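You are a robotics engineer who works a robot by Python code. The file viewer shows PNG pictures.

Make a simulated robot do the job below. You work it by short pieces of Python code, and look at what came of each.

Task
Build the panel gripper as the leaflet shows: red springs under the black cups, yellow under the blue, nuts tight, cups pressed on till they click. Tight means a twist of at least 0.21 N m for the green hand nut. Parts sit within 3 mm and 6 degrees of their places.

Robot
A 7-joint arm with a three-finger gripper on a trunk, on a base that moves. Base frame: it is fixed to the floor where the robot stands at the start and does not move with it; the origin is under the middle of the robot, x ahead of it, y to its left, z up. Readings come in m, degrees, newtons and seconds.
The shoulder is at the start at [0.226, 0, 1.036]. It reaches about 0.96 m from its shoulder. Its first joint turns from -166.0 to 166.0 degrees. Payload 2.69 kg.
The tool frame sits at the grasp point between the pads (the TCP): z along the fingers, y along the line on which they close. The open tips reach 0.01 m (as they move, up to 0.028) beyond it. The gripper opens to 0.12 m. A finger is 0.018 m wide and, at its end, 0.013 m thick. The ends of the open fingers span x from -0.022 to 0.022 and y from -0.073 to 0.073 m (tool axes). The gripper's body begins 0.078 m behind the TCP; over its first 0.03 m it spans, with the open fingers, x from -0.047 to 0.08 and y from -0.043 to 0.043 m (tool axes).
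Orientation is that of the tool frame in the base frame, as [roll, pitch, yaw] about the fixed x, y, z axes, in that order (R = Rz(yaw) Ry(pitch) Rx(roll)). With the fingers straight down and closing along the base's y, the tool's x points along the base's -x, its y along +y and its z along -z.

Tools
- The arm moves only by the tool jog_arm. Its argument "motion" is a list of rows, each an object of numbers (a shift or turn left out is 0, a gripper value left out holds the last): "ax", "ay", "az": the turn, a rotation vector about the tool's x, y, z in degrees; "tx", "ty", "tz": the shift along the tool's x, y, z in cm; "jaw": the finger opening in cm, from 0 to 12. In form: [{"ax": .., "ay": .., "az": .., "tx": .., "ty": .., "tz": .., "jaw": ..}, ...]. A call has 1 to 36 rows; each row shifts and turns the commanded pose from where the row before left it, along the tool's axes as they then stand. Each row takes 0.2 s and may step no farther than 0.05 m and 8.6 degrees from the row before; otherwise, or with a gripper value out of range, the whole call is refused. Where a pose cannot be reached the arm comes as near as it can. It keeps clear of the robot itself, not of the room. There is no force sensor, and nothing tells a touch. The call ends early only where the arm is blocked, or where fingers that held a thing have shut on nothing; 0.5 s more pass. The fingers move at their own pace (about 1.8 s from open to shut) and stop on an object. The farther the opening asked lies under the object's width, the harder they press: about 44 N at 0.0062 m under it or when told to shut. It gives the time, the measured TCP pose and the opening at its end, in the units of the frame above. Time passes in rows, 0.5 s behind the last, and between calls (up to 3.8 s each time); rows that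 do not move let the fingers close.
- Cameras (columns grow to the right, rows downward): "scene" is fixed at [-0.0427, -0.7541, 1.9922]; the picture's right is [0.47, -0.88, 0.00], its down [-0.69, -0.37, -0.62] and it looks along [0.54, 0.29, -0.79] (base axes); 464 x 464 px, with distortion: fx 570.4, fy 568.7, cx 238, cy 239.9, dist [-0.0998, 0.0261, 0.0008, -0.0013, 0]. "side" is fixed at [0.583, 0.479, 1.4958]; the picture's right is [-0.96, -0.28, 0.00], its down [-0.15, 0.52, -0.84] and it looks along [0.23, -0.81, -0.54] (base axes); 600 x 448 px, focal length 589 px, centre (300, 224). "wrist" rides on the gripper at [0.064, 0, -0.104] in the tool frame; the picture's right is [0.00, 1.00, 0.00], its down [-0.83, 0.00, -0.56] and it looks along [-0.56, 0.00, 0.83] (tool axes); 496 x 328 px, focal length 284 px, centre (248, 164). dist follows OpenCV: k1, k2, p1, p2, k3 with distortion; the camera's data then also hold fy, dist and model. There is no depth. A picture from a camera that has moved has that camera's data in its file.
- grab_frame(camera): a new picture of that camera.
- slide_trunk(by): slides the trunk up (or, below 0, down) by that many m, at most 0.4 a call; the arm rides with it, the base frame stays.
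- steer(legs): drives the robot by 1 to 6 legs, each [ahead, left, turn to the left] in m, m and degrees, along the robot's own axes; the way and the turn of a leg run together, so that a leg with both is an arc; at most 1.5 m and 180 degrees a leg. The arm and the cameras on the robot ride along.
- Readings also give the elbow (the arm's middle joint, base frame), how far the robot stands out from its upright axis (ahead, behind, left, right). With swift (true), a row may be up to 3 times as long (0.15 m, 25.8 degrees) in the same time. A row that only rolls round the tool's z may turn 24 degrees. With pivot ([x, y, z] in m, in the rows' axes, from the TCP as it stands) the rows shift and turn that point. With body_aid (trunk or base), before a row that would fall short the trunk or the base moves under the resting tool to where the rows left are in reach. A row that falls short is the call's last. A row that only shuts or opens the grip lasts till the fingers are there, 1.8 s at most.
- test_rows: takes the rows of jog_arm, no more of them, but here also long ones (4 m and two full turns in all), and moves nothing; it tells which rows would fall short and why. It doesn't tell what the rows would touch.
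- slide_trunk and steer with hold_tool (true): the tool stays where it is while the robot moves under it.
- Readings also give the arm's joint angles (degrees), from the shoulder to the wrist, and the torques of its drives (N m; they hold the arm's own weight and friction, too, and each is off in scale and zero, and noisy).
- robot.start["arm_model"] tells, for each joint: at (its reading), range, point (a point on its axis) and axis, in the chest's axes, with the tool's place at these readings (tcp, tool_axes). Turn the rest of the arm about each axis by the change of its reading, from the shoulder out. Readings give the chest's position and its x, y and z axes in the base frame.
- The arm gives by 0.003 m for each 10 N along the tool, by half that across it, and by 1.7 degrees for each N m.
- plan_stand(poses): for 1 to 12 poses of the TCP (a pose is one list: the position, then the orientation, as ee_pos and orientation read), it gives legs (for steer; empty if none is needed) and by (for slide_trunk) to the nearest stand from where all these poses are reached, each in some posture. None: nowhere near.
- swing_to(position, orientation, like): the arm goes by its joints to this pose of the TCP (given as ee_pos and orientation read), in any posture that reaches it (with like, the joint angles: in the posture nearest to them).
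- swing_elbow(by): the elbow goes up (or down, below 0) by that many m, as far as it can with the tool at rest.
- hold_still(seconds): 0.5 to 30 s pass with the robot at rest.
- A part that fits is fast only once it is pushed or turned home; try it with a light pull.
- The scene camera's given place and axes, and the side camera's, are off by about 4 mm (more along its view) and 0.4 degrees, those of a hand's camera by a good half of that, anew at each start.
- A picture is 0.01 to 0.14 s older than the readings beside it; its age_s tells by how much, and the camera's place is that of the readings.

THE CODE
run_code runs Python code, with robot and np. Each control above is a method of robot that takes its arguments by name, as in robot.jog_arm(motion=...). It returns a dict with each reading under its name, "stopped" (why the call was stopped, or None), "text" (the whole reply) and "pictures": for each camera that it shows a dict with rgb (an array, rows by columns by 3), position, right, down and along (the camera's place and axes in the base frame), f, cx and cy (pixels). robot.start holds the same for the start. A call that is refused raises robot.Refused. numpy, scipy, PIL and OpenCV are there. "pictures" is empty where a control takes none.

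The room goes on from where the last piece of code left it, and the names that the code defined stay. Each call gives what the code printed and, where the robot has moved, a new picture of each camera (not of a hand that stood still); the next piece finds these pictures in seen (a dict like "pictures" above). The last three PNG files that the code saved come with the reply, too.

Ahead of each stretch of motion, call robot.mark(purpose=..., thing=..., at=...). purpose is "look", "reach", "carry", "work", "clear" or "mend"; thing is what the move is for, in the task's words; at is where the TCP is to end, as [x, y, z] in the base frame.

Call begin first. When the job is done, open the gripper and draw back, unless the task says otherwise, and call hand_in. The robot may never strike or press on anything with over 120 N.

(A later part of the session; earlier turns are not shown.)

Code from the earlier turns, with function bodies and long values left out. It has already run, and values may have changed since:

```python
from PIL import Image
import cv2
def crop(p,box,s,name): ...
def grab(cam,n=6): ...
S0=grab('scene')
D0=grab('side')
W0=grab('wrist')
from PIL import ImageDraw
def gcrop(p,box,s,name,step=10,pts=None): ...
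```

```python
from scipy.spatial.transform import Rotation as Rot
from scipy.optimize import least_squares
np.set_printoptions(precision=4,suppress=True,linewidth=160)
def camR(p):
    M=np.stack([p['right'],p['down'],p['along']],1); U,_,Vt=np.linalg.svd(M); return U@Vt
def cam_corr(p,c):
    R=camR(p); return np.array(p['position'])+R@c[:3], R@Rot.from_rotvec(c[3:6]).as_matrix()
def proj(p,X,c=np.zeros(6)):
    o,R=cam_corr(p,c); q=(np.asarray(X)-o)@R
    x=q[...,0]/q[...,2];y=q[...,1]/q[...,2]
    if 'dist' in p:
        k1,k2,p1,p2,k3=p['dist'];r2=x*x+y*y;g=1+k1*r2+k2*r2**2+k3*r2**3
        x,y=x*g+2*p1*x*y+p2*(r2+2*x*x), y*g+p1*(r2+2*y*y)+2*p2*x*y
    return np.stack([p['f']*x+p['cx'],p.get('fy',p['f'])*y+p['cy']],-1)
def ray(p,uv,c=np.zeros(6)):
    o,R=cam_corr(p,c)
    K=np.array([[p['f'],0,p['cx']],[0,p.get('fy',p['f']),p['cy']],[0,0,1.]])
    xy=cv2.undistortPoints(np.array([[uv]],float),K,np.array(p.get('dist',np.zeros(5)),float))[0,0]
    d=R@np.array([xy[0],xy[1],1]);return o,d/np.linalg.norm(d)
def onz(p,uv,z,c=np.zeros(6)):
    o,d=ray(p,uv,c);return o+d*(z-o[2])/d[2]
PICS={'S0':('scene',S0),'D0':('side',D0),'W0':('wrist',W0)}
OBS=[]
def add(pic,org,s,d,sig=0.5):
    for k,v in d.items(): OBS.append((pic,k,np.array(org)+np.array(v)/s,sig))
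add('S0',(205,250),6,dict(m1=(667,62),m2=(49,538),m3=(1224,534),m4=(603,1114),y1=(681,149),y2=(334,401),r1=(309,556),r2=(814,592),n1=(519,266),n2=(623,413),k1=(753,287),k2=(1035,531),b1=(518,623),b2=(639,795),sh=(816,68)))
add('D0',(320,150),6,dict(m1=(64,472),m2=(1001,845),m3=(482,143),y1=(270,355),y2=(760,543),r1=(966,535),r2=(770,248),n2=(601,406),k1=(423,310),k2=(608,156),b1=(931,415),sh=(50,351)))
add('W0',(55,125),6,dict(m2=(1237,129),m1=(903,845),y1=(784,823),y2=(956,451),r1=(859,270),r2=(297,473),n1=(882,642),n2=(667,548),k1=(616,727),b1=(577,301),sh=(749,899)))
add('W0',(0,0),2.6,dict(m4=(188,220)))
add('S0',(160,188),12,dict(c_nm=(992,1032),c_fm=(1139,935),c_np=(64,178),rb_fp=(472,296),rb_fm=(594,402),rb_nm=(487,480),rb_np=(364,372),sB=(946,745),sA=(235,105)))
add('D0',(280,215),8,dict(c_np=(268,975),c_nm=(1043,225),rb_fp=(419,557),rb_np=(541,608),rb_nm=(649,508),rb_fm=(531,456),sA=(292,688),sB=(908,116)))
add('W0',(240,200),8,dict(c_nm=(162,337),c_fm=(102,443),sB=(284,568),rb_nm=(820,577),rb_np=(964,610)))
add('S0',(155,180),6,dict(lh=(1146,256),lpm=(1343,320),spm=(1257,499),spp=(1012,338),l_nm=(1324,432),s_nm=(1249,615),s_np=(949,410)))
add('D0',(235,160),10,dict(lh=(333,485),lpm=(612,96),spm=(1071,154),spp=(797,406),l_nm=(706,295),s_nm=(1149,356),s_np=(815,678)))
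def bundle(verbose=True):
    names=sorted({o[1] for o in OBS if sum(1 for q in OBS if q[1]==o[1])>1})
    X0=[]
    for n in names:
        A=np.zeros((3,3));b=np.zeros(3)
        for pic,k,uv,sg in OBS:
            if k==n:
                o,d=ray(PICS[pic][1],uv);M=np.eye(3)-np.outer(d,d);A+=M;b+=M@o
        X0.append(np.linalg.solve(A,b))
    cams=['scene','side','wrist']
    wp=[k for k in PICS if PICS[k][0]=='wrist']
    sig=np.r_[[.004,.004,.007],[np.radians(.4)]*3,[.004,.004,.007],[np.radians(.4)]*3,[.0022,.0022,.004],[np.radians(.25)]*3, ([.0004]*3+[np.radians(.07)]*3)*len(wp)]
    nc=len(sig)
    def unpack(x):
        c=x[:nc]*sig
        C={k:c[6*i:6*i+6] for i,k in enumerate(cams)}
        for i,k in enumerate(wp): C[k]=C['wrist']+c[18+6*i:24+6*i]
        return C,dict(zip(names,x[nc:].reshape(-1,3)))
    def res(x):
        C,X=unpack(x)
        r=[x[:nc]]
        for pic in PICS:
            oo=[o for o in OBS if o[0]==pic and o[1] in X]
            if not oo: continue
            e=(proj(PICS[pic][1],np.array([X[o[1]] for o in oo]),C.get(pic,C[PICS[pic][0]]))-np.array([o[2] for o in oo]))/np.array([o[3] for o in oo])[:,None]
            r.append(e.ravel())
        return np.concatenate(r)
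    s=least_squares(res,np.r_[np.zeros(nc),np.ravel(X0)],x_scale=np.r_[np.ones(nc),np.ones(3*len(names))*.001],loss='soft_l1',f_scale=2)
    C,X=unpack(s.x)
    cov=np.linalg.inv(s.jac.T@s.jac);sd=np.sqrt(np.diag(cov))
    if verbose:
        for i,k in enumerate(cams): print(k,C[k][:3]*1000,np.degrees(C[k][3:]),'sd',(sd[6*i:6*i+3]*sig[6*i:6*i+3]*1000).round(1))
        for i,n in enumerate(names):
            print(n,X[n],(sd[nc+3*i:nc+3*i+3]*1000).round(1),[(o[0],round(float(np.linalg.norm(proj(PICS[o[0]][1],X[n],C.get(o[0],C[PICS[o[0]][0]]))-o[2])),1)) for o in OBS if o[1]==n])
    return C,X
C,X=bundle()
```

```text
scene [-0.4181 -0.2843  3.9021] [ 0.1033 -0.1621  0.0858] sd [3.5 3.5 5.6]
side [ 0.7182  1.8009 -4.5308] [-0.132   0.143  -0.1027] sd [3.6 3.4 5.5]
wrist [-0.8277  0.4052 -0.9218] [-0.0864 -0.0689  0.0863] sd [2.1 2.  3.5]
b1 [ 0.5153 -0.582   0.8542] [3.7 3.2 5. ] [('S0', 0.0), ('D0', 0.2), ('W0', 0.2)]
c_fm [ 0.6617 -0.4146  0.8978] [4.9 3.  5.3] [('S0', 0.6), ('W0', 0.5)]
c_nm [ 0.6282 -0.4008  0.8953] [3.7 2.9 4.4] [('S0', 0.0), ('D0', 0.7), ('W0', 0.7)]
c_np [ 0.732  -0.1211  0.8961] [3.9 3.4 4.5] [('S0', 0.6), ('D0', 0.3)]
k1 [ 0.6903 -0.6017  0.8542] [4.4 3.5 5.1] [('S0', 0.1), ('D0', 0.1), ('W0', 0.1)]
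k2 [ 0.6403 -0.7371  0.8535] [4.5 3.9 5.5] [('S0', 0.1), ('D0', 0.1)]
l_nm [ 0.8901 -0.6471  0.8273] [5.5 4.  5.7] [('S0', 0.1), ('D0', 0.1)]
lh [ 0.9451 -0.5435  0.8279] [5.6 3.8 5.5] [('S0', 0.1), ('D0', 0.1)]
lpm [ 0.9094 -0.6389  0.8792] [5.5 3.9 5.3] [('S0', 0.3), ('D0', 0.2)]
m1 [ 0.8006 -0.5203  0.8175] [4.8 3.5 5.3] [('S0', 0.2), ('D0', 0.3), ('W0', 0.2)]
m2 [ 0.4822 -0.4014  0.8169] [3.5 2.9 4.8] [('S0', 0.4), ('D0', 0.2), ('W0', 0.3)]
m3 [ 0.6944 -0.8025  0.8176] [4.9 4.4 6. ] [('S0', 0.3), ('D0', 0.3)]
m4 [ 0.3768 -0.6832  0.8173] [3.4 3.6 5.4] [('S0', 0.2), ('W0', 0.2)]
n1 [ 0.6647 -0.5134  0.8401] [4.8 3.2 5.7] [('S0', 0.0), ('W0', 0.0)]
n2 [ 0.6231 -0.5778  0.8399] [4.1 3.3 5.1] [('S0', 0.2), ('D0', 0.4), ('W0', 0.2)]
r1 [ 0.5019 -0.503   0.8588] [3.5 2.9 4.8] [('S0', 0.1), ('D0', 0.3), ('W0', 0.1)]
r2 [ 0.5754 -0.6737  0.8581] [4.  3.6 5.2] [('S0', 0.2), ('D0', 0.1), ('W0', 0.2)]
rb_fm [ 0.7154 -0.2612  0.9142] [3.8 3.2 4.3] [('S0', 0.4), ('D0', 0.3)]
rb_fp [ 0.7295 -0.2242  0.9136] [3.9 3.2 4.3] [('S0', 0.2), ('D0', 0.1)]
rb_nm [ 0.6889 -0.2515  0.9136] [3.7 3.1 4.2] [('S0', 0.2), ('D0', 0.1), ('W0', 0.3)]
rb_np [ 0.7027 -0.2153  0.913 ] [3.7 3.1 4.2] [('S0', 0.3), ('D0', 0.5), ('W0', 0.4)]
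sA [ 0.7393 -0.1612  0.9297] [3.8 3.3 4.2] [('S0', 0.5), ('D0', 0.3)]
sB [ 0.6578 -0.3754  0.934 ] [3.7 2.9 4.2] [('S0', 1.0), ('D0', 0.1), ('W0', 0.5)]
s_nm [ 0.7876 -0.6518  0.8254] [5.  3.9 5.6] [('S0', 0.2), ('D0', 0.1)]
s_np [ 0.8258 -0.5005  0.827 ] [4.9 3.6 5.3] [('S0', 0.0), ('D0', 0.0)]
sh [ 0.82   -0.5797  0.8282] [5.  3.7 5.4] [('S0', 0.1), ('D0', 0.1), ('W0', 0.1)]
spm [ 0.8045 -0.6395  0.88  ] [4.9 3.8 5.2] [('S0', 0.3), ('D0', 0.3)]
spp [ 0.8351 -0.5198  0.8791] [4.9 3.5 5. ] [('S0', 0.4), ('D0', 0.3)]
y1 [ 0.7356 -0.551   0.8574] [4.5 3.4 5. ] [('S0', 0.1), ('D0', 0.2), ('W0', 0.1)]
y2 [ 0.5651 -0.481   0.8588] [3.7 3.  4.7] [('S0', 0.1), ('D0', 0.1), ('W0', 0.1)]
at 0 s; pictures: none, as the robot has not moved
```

```python
add('S0',(150,35),6,dict(L_tr=(880,493),L_br=(597,1093),L_bl=(45,617)))
add('D0',(0,130),4,dict(L_tr=(817,17),L_br=(1106,633),L_bl=(312,1275)),sig=0.8)
C,X=bundle(False)
th=np.radians(-20.45);nU=np.array([np.cos(th),np.sin(th),0]);nV=np.array([-np.sin(th),np.cos(th),0])
uvz=lambda p:np.array([p@nU,p@nV,p[2]])
for k in X: print(k,X[k],uvz(X[k]))
print('Ltl',uvz(onz(S0,(191.2,45),X['L_tr'][2],C['scene'])))
for q in [(33,165),(206,354),(284,440)]: print('edge',uvz(onz(S0,q,0.815,C['scene'])))
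print('b2',onz(S0,(205+639/6,250+795/6),0.854,C['scene']))
f=lambda x,y,z:uvz(onz(D0,(280+x/8,215+y/8),z,C['side']))
zb=X['c_np'][2]
print('beam corners',f(97,889,zb),f(268,975,zb))
print('rib1 bottom near',f(313,935,zb),f(330,918,zb),'far',f(131,850,zb))
for h in (0.004,0.005,0.006,0.007,0.008): print(h,f(313,905,zb+h),f(131,818,zb+h),f(148,799,zb+h))
print('rib2',f(432,818,zb),f(448,800,zb))
print('studA base',f(292,836,zb),f(266,836,zb),f(318,836,zb))
def ori(yaw): return [180,0,yaw]
poses=[[0.945,-0.5435,0.84]+ori(250),[0.945,-0.5435,1.0]+ori(250),[0.74,-0.16,0.93]+ori(160),[0.64,-0.737,0.85]+ori(160),[0.5,-0.5,0.85]+ori(160)]
print(robot.plan_stand(poses=poses))
```

```text
L_bl [0.9994 0.0908 0.8169] [0.9047 0.4342 0.8169]
L_br [ 0.8496 -0.3041  0.8157] [0.9023 0.0119 0.8157]
L_tr [ 0.9909 -0.3572  1.0785] [1.0533 0.0115 1.0785]
b1 [ 0.5152 -0.5821  0.8541] [ 0.6861 -0.3654  0.8541]
c_fm [ 0.6617 -0.4148  0.8975] [ 0.7649 -0.1575  0.8975]
c_nm [ 0.6282 -0.401   0.8951] [ 0.7287 -0.1562  0.8951]
c_np [ 0.7321 -0.1214  0.8955] [0.7284 0.1421 0.8955]
k1 [ 0.6903 -0.6019  0.8539] [ 0.8571 -0.3228  0.8539]
k2 [ 0.6403 -0.7372  0.8533] [ 0.8576 -0.467   0.8533]
l_nm [ 0.8903 -0.6472  0.8269] [ 1.0603 -0.2954  0.8269]
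lh [ 0.9454 -0.5436  0.8274] [ 1.0757 -0.179   0.8274]
lpm [ 0.9097 -0.639   0.8788] [ 1.0756 -0.2809  0.8788]
m1 [ 0.8008 -0.5205  0.8171] [ 0.9322 -0.2079  0.8171]
m2 [ 0.4821 -0.4016  0.8168] [ 0.592  -0.2078  0.8168]
m3 [ 0.6944 -0.8026  0.8174] [ 0.9311 -0.5094  0.8174]
m4 [ 0.3768 -0.6833  0.8173] [ 0.5918 -0.5086  0.8173]
n1 [ 0.6647 -0.5136  0.8398] [ 0.8023 -0.249   0.8398]
n2 [ 0.6231 -0.578   0.8396] [ 0.7857 -0.3238  0.8396]
r1 [ 0.5018 -0.5032  0.8587] [ 0.646  -0.2962  0.8587]
r2 [ 0.5754 -0.6738  0.858 ] [ 0.7746 -0.4303  0.858 ]
rb_fm [ 0.7155 -0.2615  0.9138] [0.7618 0.005  0.9138]
rb_fp [ 0.7296 -0.2244  0.9131] [0.7621 0.0447 0.9131]
rb_nm [ 0.689  -0.2518  0.9132] [0.7335 0.0048 0.9132]
rb_np [ 0.7027 -0.2155  0.9126] [0.7337 0.0436 0.9126]
sA [ 0.7394 -0.1615  0.9292] [0.7492 0.1071 0.9292]
sB [ 0.6578 -0.3756  0.9337] [ 0.7476 -0.1221  0.9337]
s_nm [ 0.7878 -0.6519  0.825 ] [ 0.9659 -0.3356  0.825 ]
s_np [ 0.8259 -0.5007  0.8265] [ 0.9488 -0.1806  0.8265]
sh [ 0.8202 -0.5798  0.8278] [ 0.9711 -0.2567  0.8278]
spm [ 0.8047 -0.6397  0.8797] [ 0.9775 -0.3182  0.8797]
spp [ 0.8353 -0.52    0.8787] [ 0.9643 -0.1954  0.8787]
y1 [ 0.7357 -0.5512  0.8571] [ 0.8819 -0.2594  0.8571]
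y2 [ 0.565  -0.4812  0.8586] [ 0.6975 -0.2534  0.8586]
Ltl [1.0555 0.4321 1.0785]
edge [0.5591 0.5881 0.815 ]
edge [ 0.5568 -0.2256  0.815 ]
edge [ 0.5523 -0.4852  0.815 ]
b2 [ 0.4743 -0.6489  0.854 ]
beam corners [0.7672 0.1425 0.8955] [0.7289 0.1419 0.8955]
rib1 bottom near [0.7282 0.1286 0.8955] [0.7283 0.1231 0.8955] far [0.7685 0.1303 0.8955]
0.004 [0.7304 0.1257 0.8995] [0.7711 0.1268 0.8995] [0.7717 0.1207 0.8995]
0.005 [0.7298 0.1266 0.9005] [0.7704 0.1277 0.9005] [0.771  0.1216 0.9005]
0.006 [0.7292 0.1275 0.9015] [0.7698 0.1286 0.9015] [0.7704 0.1225 0.9015]
0.007 [0.7286 0.1283 0.9025] [0.7691 0.1294 0.9025] [0.7697 0.1234 0.9025]
0.008 [0.728  0.1292 0.9035] [0.7685 0.1303 0.9035] [0.769  0.1243 0.9035]
rib2 [0.7283 0.0894 0.8955] [0.7286 0.0834 0.8955]
studA base [0.7466 0.1092 0.8955] [0.7505 0.1121 0.8955] [0.7427 0.1063 0.8955]
{'stopped': None, 'text': 'legs: [[0.225, -0.225, 0.0]]\nby: 0.0', 'legs': [[0.225, -0.225, 0.0]], 'by': 0.0, 'pictures': {}}
at 0 s; pictures: scene, wrist, side
```

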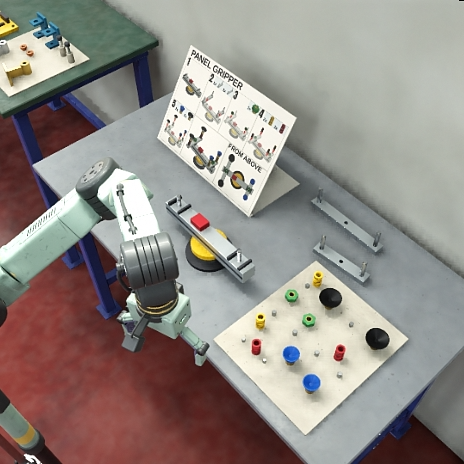

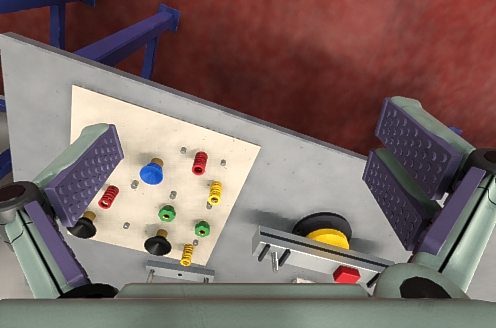

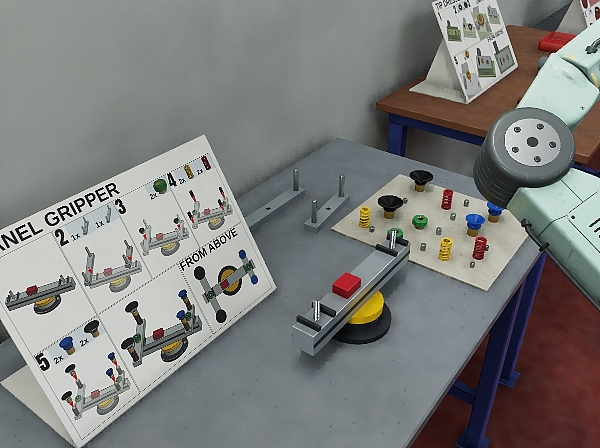

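```python
print('back edge',[uvz(onz(S0,q,0.815,C['scene'])) for q in [(333,180),(395,227)]],'wall',[uvz(onz(S0,q,0.0,C['scene'])) for q in [(420,421),(463,454)]])
AM=robot.start['arm_model']
def fk(q,chest=np.zeros(3)):
    R=np.eye(3);t=np.zeros(3);pts=[]
    for i in range(7):
        p=np.array(AM['point'][i]);a=np.array(AM['axis'][i]);a=a/np.linalg.norm(a)
        pts.append(R@p+t+chest)
        Ri=Rot.from_rotvec(a*np.radians(q[i]-AM['at'][i])).as_matrix()
        t=t+R@(p-Ri@p);R=R@Ri
    return R@np.array(AM['tcp'])+t+chest,R@np.array(AM['tool_axes']).T,np.array(pts)
def Rd(yaw): return Rot.from_euler('xyz',[180,0,yaw],degrees=True).as_matrix()
def B(u,v,z): return u*nU+v*nV+np.array([0,0,z])
def ik(p,R,chest,q0):
    lo,hi=np.array(AM['range']).T
    def r(q):
        a,b,pts=fk(q,chest)
        return np.r_[(a-p)*1000,Rot.from_matrix(b@R.T).as_rotvec()*300,(pts[3][2]-1.22)*10]
    s=least_squares(r,np.clip(q0,lo+.1,hi-.1),bounds=(lo,hi));return s.x,np.linalg.norm(s.fun[:6]),fk(s.x,chest)[2]
ch=np.array([0.2318,-0.2838,1.0363])
for n,p,y in [('lbar',B(1.076,-.179,.848),69.5),('lbar up',B(1.076,-.179,.98),69.5),('A',B(.748,.107,.93),159.5),('B',B(.748,-.122,.93),159.5),('Bn',B(.686,-.122,1.04),159.5),('An',B(.646,.107,1.04),159.5),('r1',B(.646,-.296,.86),159.5),('b2',B(.67,-.442,.86),159.5),('k2',B(.857,-.467,.86),159.5)]:
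    q,e,pts=ik(p,Rd(y),ch,np.array([-10,115,50,90,-100,-80,0.]));print(n,q.round(0),round(e,2),uvz(pts[3]))
R0=Rot.from_euler('xyz',robot.start['orientation'],degrees=True).as_matrix();p0=np.array(robot.start['ee_pos'])
print('cam in tool',R0.T@(W0['position']-p0));print(R0.T@camR(W0))
gcrop(W0,(70,110,140,180),12,'a.png');gcrop(W0,(350,85,440,195),10,'b.png')
```

```text
back edge [array([ 1.1762, -0.0413,  0.815 ]), array([ 1.1734, -0.2708,  0.815 ])] wall [array([ 1.1922, -0.6021,  0.    ]), array([ 1.2101, -0.7814,  0.    ])]
lbar [   8.  118.  147.   56. -149.  -69.   74.] 0.01 [ 0.7373 -0.0975  1.1812]
lbar up [   8.  124.  142.   46. -149.  -85.   76.] 0.0 [ 0.7217 -0.1058  1.2146]
A [ -79.  121.   88.  116. -119.  -79.  -14.] 0.0 [0.3945 0.1613 1.22  ]
B [ -57.  120.   79.  131. -119.  -79.  -53.] 0.0 [0.5102 0.1451 1.22  ]
Bn [ -65.  117.   55.  130. -133.  -95.  -55.] 0.0 [0.4627 0.1572 1.22  ]
An [ -98.  118.   65.  120. -127.  -95.   -9.] 0.0 [0.2898 0.1375 1.22  ]
r1 [ -24.  120.   86.  145. -111.  -68.  -97.] 0.0 [0.6543 0.0435 1.22  ]
b2 [   6.  121.   97.  125. -113.  -68. -104.] 0.0 [ 0.7186 -0.1059  1.22  ]
k2 [  16.  123.  117.   92. -126.  -67.  -71.] 0.0 [ 0.7217 -0.1555  1.22  ]
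cam in tool [ 0.0666 -0.0006 -0.105 ]
[[ 0.007  -0.8313 -0.5557]
 [ 1.      0.0055  0.0045]
 [-0.0007 -0.5557  0.8314]]
at 0 s; pictures: a.png, b.png
```

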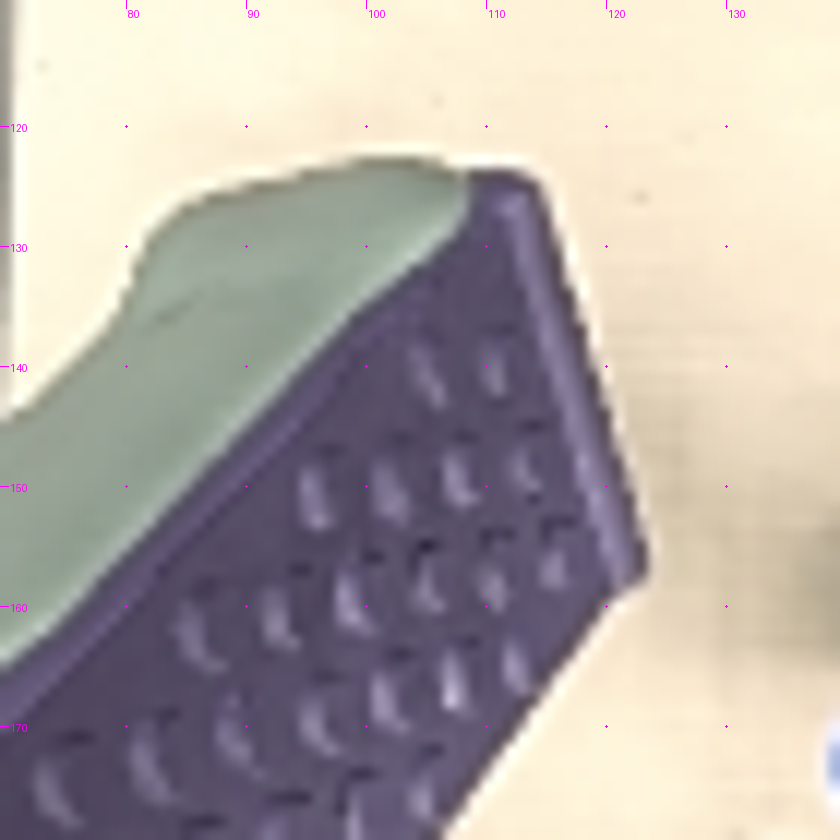

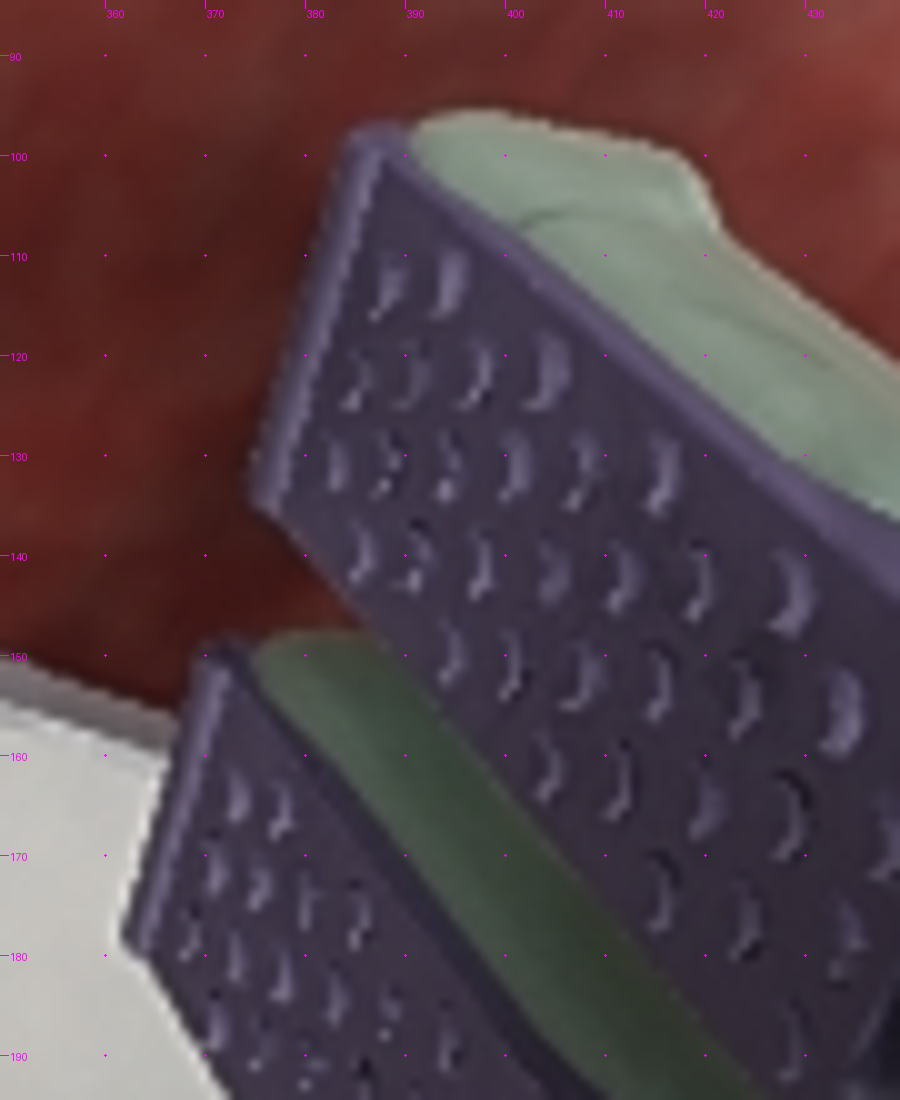

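```python
def toolcam(pos,R):
    return dict(position=np.array(pos),right=R[:,0],down=R[:,1],along=R[:,2],f=284.2,cx=248.,cy=164.)
Wt=toolcam(R0.T@(W0['position']-p0),R0.T@camR(W0))
Wn=toolcam([0.064,0,-0.104],np.array([[0,1,0],[-0.829,0,-0.559],[-0.559,0,0.829]]).T)
tips=[((70+540/12,110+172/12),-1),((70+652/12,110+582/12),-1),((350+348/10,85+122/10),1),((350+247/10,85+503/10),1),((350+197/10,85+640/10),1),((350+118/10,85+948/10),1)]
for cam in (Wt,Wn):
    for uv,sg in tips:
        o,d=ray(cam,uv);print((o+d*(sg*0.0605-o[1])/d[1])*1000)
    print()
sh=B(0.405,-0.12,0);cen=sh[:2]-np.array([0.2205,0]);leg=cen-np.array([0.0054,0.0006]);print(leg)
robot.mark(purpose='reach',thing='long cross bar',at=[float(p0[0]+leg[0]),float(p0[1]+leg[1]),1.126])
r=robot.steer(legs=[[float(leg[0]),float(leg[1]),0]]);print(r['text'])
```

```text
[  9.4585 -60.5     12.2848]
[ -8.8471 -60.5     12.1138]
[21.5779 60.5    16.295 ]
[ 2.9143 60.5    15.561 ]
[-5.3197 60.5    16.6081]
[-23.767   60.5     15.6915]

[  6.6835 -60.5     13.2751]
[-11.5009 -60.5     12.7811]
[18.2248 60.5    16.7262]
[-0.5083 60.5    16.1787]
[-8.8054 60.5    17.3086]
[-27.4358  60.5     16.5753]

[ 0.1116 -0.2545]
clock: 2.9
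ee_pos: [0.4173, -0.6857, 1.1268]
orientation: [-180.0, 0.0, 179.8]
opening: 0.1198
joint angles: [26.3, 113.3, 60.1, 94.5, -118.3, -115.2, -133.5]
joint torques: [1.19, 14.67, -8.0, -3.23, 0.05, -0.25, -0.1]
elbow: [0.6144, -0.4344, 1.1924]
trunk travel left (down, up): [-0.613, 0.0]
robot x, y, heading: [0.1117, -0.2633, 0.1]
stands out: [0.573, 0.306, 0.306, 0.505]
chest position: [0.238, -0.2618, 1.0373]
chest axes: [[1.0, -0.0025, -0.0001], [0.0025, 1.0, 0.0002], [0.0001, -0.0002, 1.0]]
at 3 s; pictures: scene, wrist, side
```

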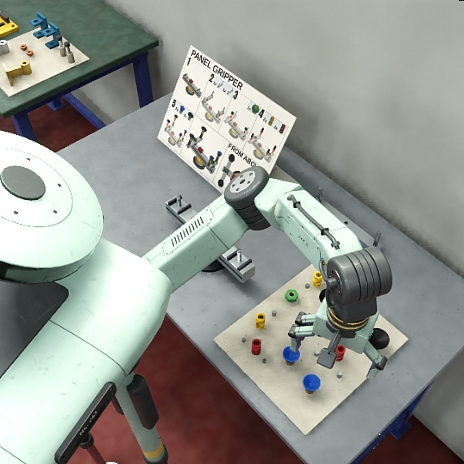

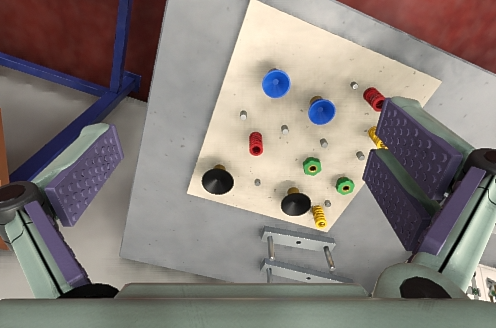

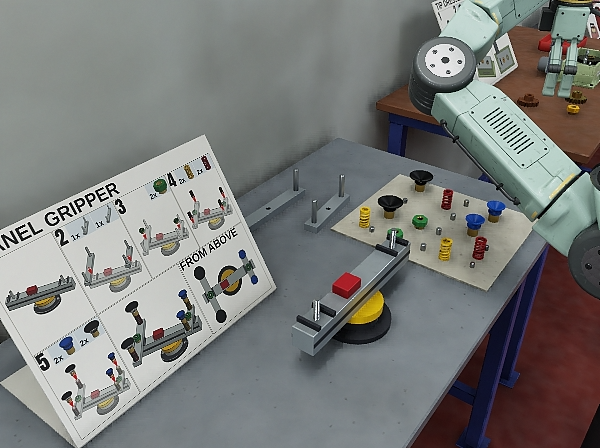

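```python
def pose(r): return np.array(r['ee_pos']),Rot.from_euler('xyz',r['orientation'],degrees=True).as_matrix()
W1=grab('wrist');p1,R1=pose(r)
print('cam in tool',R1.T@(W1['position']-p1));print(R1.T@camR(W1))
g=robot.grab_frame(camera='wrist');print(g['text'])
gcrop(W1,(180,55,400,292),5,'a.png')
S1=grab('scene');D1=grab('side')
gcrop(D1,(500,0,600,120),9,'b.png');gcrop(S1,(280,240,400,390),8,'c.png')
```

```text
cam in tool [ 0.0648 -0.001  -0.1041]
[[ 0.0071 -0.8309 -0.5563]
 [ 1.      0.0057  0.0043]
 [-0.0004 -0.5563  0.831 ]]
taken
at 3 s; pictures: a.png, b.png, c.png
```

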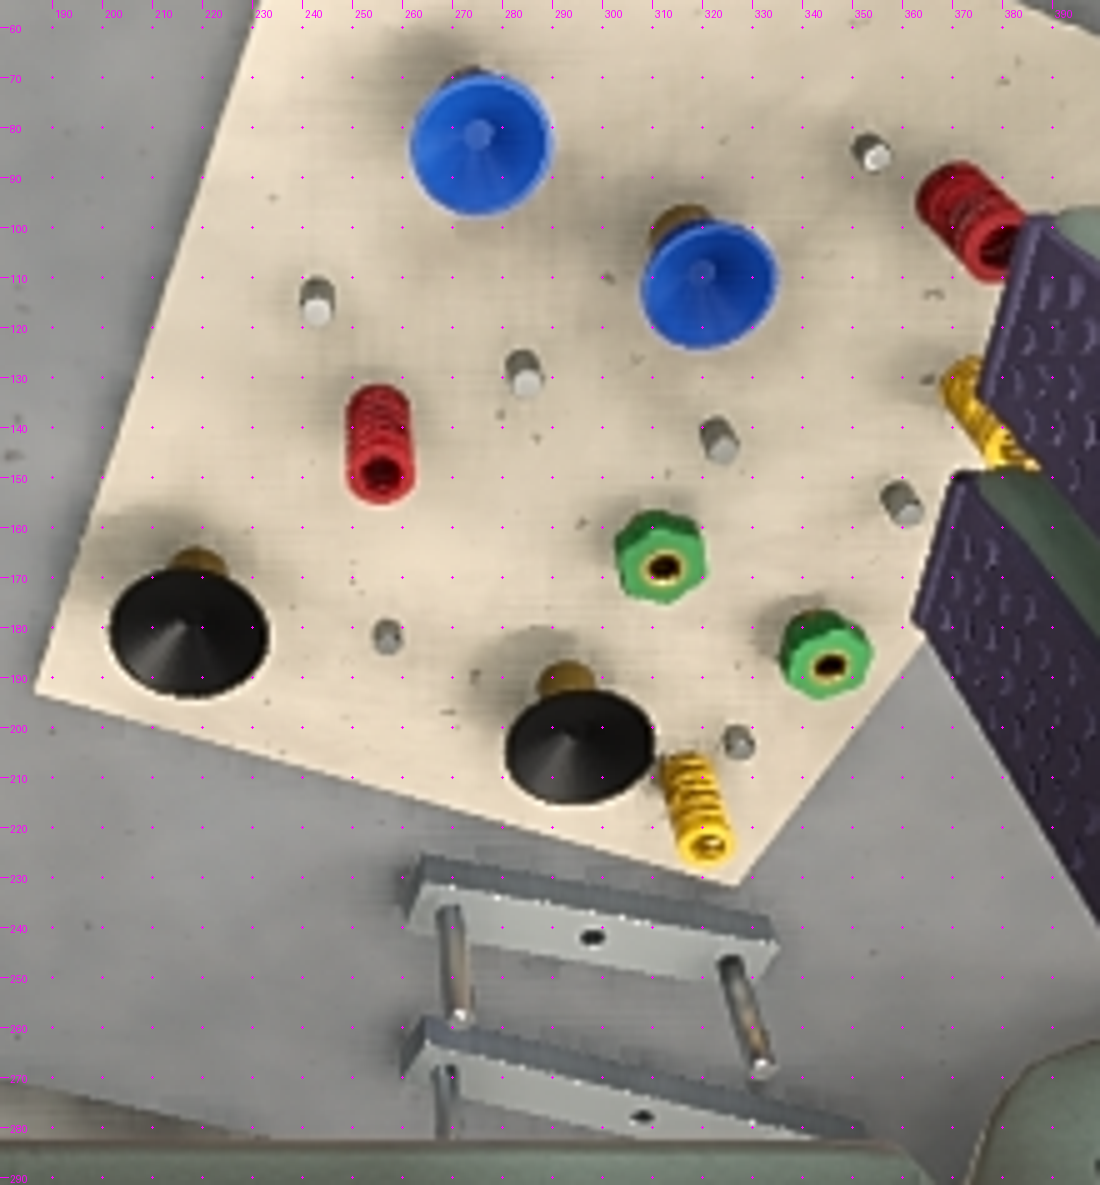

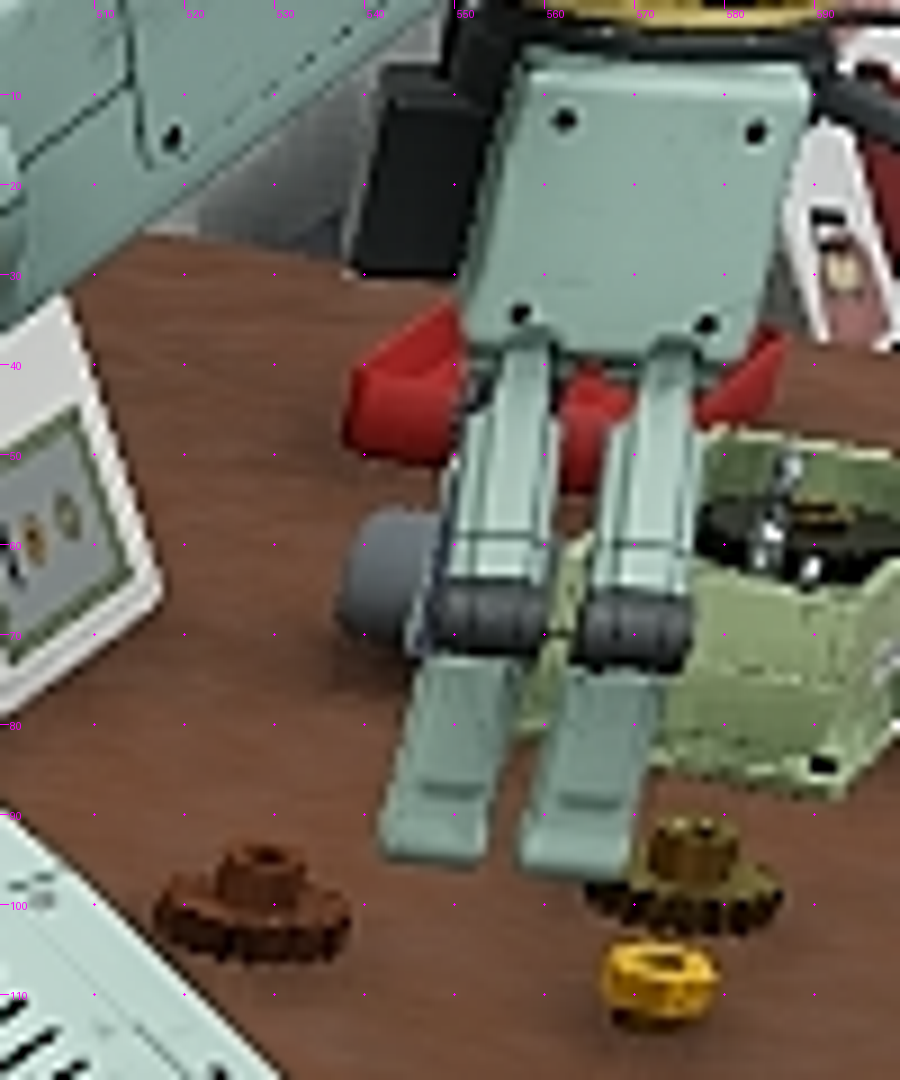

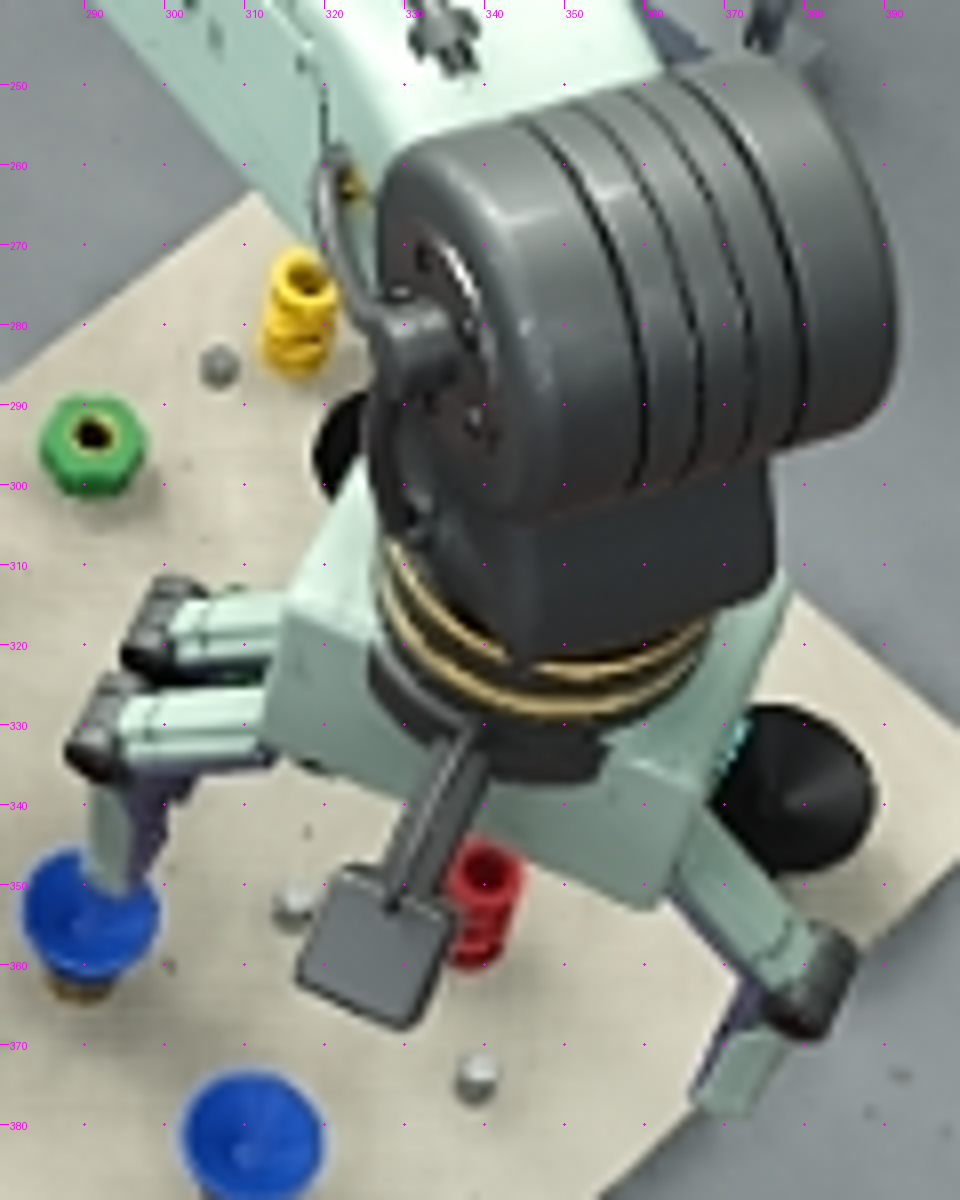

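```python
PICS['W1']=('wrist',W1)
add('W1',(180,55),5,dict(b2=(481,143),b1=(709,284),r2=(381,473),n2=(664,567),n1=(830,665),k2=(189,633),k1=(580,746),y1=(706,845),m3=(34,692),m1=(738,886),sh=(592,937),lh=(643,1116),spm=(460,1017),spp=(763,1070),s_np=(779,939),s_nm=(421,882)))
C,X=bundle()
LOG=[(robot.start,W0),(r,W1)]
CMD=dict(p=p1.copy(),R=Rd(179.85),jaw=12.0)
def rows_to(path,cmd=None):
    # path: list of (pos, R, jaw or None) -> rows in the tool's axes
    cmd=cmd or CMD
    p,R=cmd['p'].copy(),cmd['R'].copy();rows=[]
    for q,Q,j in path:
        t=R.T@(q-p)*100;a=np.degrees(Rot.from_matrix(R.T@Q).as_rotvec())
        row={k:round(float(v),5) for k,v in zip(['tx','ty','tz','ax','ay','az'],np.r_[t,a]) if abs(v)>1e-5}
        if j is not None: row['jaw']=float(j)
        if not row: row={'tz':0.0}
        rows.append(row);p,R=q,Q
    return rows
def yaw_of(R): return np.degrees(np.arctan2(R[1,0],R[0,0]))
def curve(way,Rend=None,jaw=None,step=0.042,dang=8.0,rad=0.04,rot_span=(0,1),cmd=None,jaw_at=0.0,ease=(True,True)):
    cmd=cmd or CMD
    pts=[cmd['p']]+[np.array(w,float) for w in way]
    dense=[pts[0]]
    for i in range(1,len(pts)-1):
        a,b,c=pts[i-1],pts[i],pts[i+1];la,lc=np.linalg.norm(a-b),np.linalg.norm(c-b)
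        s=b+(a-b)/la*min(rad,la*0.5);e=b+(c-b)/lc*min(rad,lc*0.5)
        for t in np.linspace(0,1,15): dense.append((1-t)**2*s+2*t*(1-t)*b+t*t*e)
    dense.append(pts[-1]);dense=np.array(dense)
    L=np.r_[0,np.cumsum(np.linalg.norm(np.diff(dense,axis=0),axis=1))]
    Rend=cmd['R'] if Rend is None else Rend
    rv=Rot.from_matrix(cmd['R'].T@Rend).as_rotvec()
    full=max(L[-1]/step,np.degrees(np.linalg.norm(rv))/dang/(rot_span[1]-rot_span[0]),1e-6)
    n=1
    while True:
        i=np.arange(n)
        w=np.minimum(1,np.minimum((i+1)/2.5 if ease[0] else 1+0*i,(n-i)/3.0 if ease[1] else 1+0*i))
        if w.sum()>=full: break
        n+=1
    s=np.cumsum(w)/w.sum();path=[]
    for x in s:
        q=np.array([np.interp(x*L[-1],L,dense[:,k]) for k in range(3)]) if L[-1]>0 else pts[0]
        f=np.clip((x-rot_span[0])/(rot_span[1]-rot_span[0]),0,1)
        path.append((q,cmd['R']@Rot.from_rotvec(rv*f).as_matrix(),jaw if (jaw is not None and x>=jaw_at) else None))
    return path
def endof(path): return dict(p=path[-1][0],R=path[-1][1])
def run(path,quiet=False):
    global last
    r=robot.jog_arm(motion=rows_to(path));last=r
    CMD['p'],CMD['R']=path[-1][0].copy(),path[-1][1].copy()
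    w=r['pictures'].get('wrist') or robot.grab_frame(camera='wrist')['pictures']['wrist']
    LOG.append((r,w))
    if not quiet or r['stopped']:
        print('stopped',r['stopped'],'| cmd',CMD['p'],round(yaw_of(CMD['R']),2),'| read',r['ee_pos'],r['orientation'],'open',r['opening'])
        print('  q',r['joint angles'],'tau',r['joint torques'])
    if r['stopped']: print(r['text'])
    return r
yawL=np.degrees(np.arctan2(*(X['lh']-X['lpm'])[1::-1]));print(yawL)
path=curve([[0.80,-0.58,1.04],[X['lh'][0],X['lh'][1],0.945]],Rd(yawL),jaw=5.0,rad=0.1)
print(len(path),robot.test_rows(motion=rows_to(path))['text'])
```

```text
scene [-1.1725 -0.6375  3.4933] [ 0.1007 -0.0953 -0.0331] sd [3.4 3.4 4.1]
side [ 0.6912  1.9585 -7.7704] [-0.1331  0.0485 -0.1547] sd [3.4 3.3 4.7]
wrist [-1.3226  0.3867 -0.2048] [-0.0984 -0.0772  0.0298] sd [2.2 2.  3.4]
L_bl [1.0012 0.0918 0.8157] [4.2 4.1 5. ] [('S0', 0.0), ('D0', 0.0)]
L_br [ 0.8513 -0.3041  0.815 ] [3.6 3.4 4.2] [('S0', 0.1), ('D0', 0.2)]
L_tr [ 0.9927 -0.3567  1.0786] [3.6 3.3 3.8] [('S0', 0.2), ('D0', 0.4)]
b1 [ 0.5163 -0.5826  0.8538] [3.1 2.7 3.6] [('S0', 0.2), ('D0', 0.2), ('W0', 0.1), ('W1', 0.1)]
b2 [ 0.4764 -0.6495  0.8518] [ 5.1  2.9 11.9] [('S0', 0.0), ('W1', 0.0)]
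c_fm [ 0.663 -0.415  0.897] [4.2 2.9 4.5] [('S0', 0.6), ('W0', 0.4)]
c_nm [ 0.6294 -0.4012  0.8947] [3.  2.8 3.5] [('S0', 0.0), ('D0', 0.7), ('W0', 0.7)]
c_np [ 0.7332 -0.1211  0.8948] [3.1 3.3 3.7] [('S0', 0.6), ('D0', 0.3)]
k1 [ 0.6919 -0.6023  0.8535] [3.3 2.9 3.9] [('S0', 0.1), ('D0', 0.2), ('W0', 0.2), ('W1', 0.1)]
k2 [ 0.6421 -0.7378  0.8531] [3.5 2.9 4.2] [('S0', 0.1), ('D0', 0.1), ('W1', 0.1)]
l_nm [ 0.8925 -0.6476  0.8266] [4.  3.4 4.5] [('S0', 0.1), ('D0', 0.1)]
lh [ 0.9476 -0.544   0.8266] [4.  3.3 4.3] [('S0', 0.2), ('D0', 0.1), ('W1', 0.2)]
lpm [ 0.9119 -0.6393  0.8786] [3.9 3.3 4.3] [('S0', 0.3), ('D0', 0.3)]
m1 [ 0.8024 -0.5206  0.8168] [3.6 3.1 4. ] [('S0', 0.3), ('D0', 0.3), ('W0', 0.2), ('W1', 0.2)]
m2 [ 0.483  -0.402   0.8162] [3.  2.8 3.5] [('S0', 0.4), ('D0', 0.1), ('W0', 0.3)]
m3 [ 0.6967 -0.8028  0.8177] [3.8 3.2 4.5] [('S0', 0.4), ('D0', 0.4), ('W1', 0.4)]
m4 [ 0.378  -0.6843  0.8165] [3.1 2.9 4.2] [('S0', 0.2), ('W0', 0.1)]
n1 [ 0.6668 -0.5142  0.8385] [3.6 2.9 4.1] [('S0', 0.1), ('W0', 0.0), ('W1', 0.1)]
n2 [ 0.6245 -0.5785  0.8392] [3.2 2.9 3.8] [('S0', 0.2), ('D0', 0.4), ('W0', 0.3), ('W1', 0.0)]
r1 [ 0.5029 -0.5037  0.8583] [3.  2.7 3.6] [('S0', 0.0), ('D0', 0.2), ('W0', 0.2)]
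r2 [ 0.577  -0.6747  0.8575] [3.2 2.8 3.9] [('S0', 0.3), ('D0', 0.2), ('W0', 0.3), ('W1', 0.1)]
rb_fm [ 0.7167 -0.2614  0.9133] [3.  3.1 3.5] [('S0', 0.4), ('D0', 0.3)]
rb_fp [ 0.7308 -0.2243  0.9126] [3.  3.2 3.5] [('S0', 0.2), ('D0', 0.1)]
rb_nm [ 0.6901 -0.2517  0.9127] [3.  3.  3.4] [('S0', 0.3), ('D0', 0.1), ('W0', 0.3)]
rb_np [ 0.7039 -0.2154  0.9121] [3.  3.  3.4] [('S0', 0.3), ('D0', 0.5), ('W0', 0.4)]
sA [ 0.7405 -0.1612  0.9286] [3.  3.3 3.6] [('S0', 0.4), ('D0', 0.3)]
sB [ 0.659  -0.3758  0.9334] [3.  2.8 3.4] [('S0', 0.9), ('D0', 0.1), ('W0', 0.5)]
s_nm [ 0.7902 -0.6531  0.825 ] [3.7 3.1 4.2] [('S0', 0.3), ('D0', 0.4), ('W1', 0.6)]
s_np [ 0.8275 -0.501   0.8252] [3.6 3.2 4.1] [('S0', 0.3), ('D0', 0.4), ('W1', 0.7)]
sh [ 0.8223 -0.5805  0.8271] [3.7 3.1 4.1] [('S0', 0.2), ('D0', 0.1), ('W0', 0.1), ('W1', 0.2)]
spm [ 0.8068 -0.6405  0.8794] [3.6 3.  4. ] [('S0', 0.5), ('D0', 0.3), ('W1', 0.2)]
spp [ 0.8373 -0.5195  0.8796] [3.5 3.1 3.9] [('S0', 0.8), ('D0', 0.2), ('W1', 0.5)]
y1 [ 0.7374 -0.5516  0.8567] [3.4 3.  3.9] [('S0', 0.1), ('D0', 0.2), ('W0', 0.1), ('W1', 0.0)]
y2 [ 0.5662 -0.4816  0.8581] [3.1 2.8 3.6] [('S0', 0.1), ('D0', 0.1), ('W0', 0.1)]
69.43612182510749
16 every row is in reach
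at 3 s; pictures: scene, wrist, side
```

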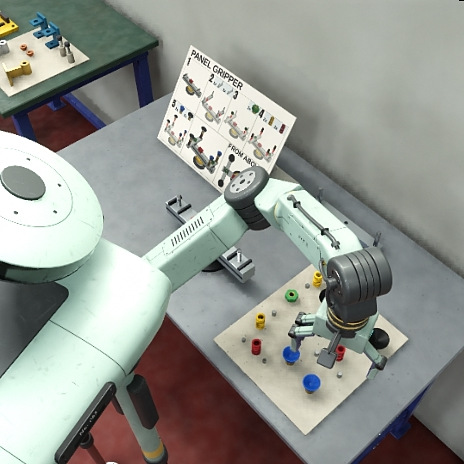

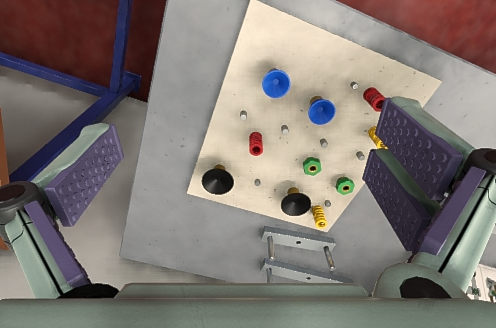

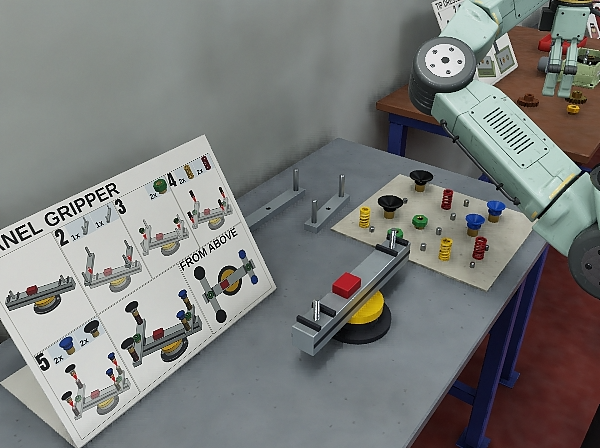

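```python
tgt=[X['lh'][0],X['lh'][1],0.92]
path=curve([[0.90,-0.555,1.02],tgt],Rd(yawL),jaw=4.6,rad=0.1)
robot.mark(purpose='reach',thing='long cross bar',at=[float(X['lh'][0]),float(X['lh'][1]),0.848])
r=run(path)
W2=grab('wrist');S2=grab('scene');D2=grab('side')
p2,R2=pose(r)
print('cam in tool(read)',R2.T@(W2['position']-p2),'(cmd)',CMD['R'].T@(W2['position']-CMD['p']));print(R2.T@camR(W2));print(CMD['R'].T@camR(W2))
gcrop(W2,(100,0,400,300),4,'a.png');gcrop(D2,(215,100,365,245),8,'b.png')
```

```text
stopped None | cmd [ 0.9476 -0.544   0.92  ] 69.44 | read [0.9497, -0.5432, 0.9208] [-179.8, -0.2, 69.7] open 0.0463
  q [-0.3, 97.4, 82.1, 49.6, -90.6, -101.0, 60.4] tau [1.39, 23.23, -6.87, 0.44, 0.12, -0.27, -0.1]
cam in tool(read) [ 0.0617 -0.0006 -0.1036] (cmd) [ 0.0629  0.0012 -0.1046]
[[ 0.0034 -0.8305 -0.557 ]
 [ 1.      0.0022  0.0028]
 [-0.0012 -0.557   0.8305]]
[[ 0.008  -0.8324 -0.5541]
 [ 1.      0.0079  0.0025]
 [ 0.0023 -0.5541  0.8324]]
at 7 s; pictures: scene, wrist, side, a.png, b.png
```

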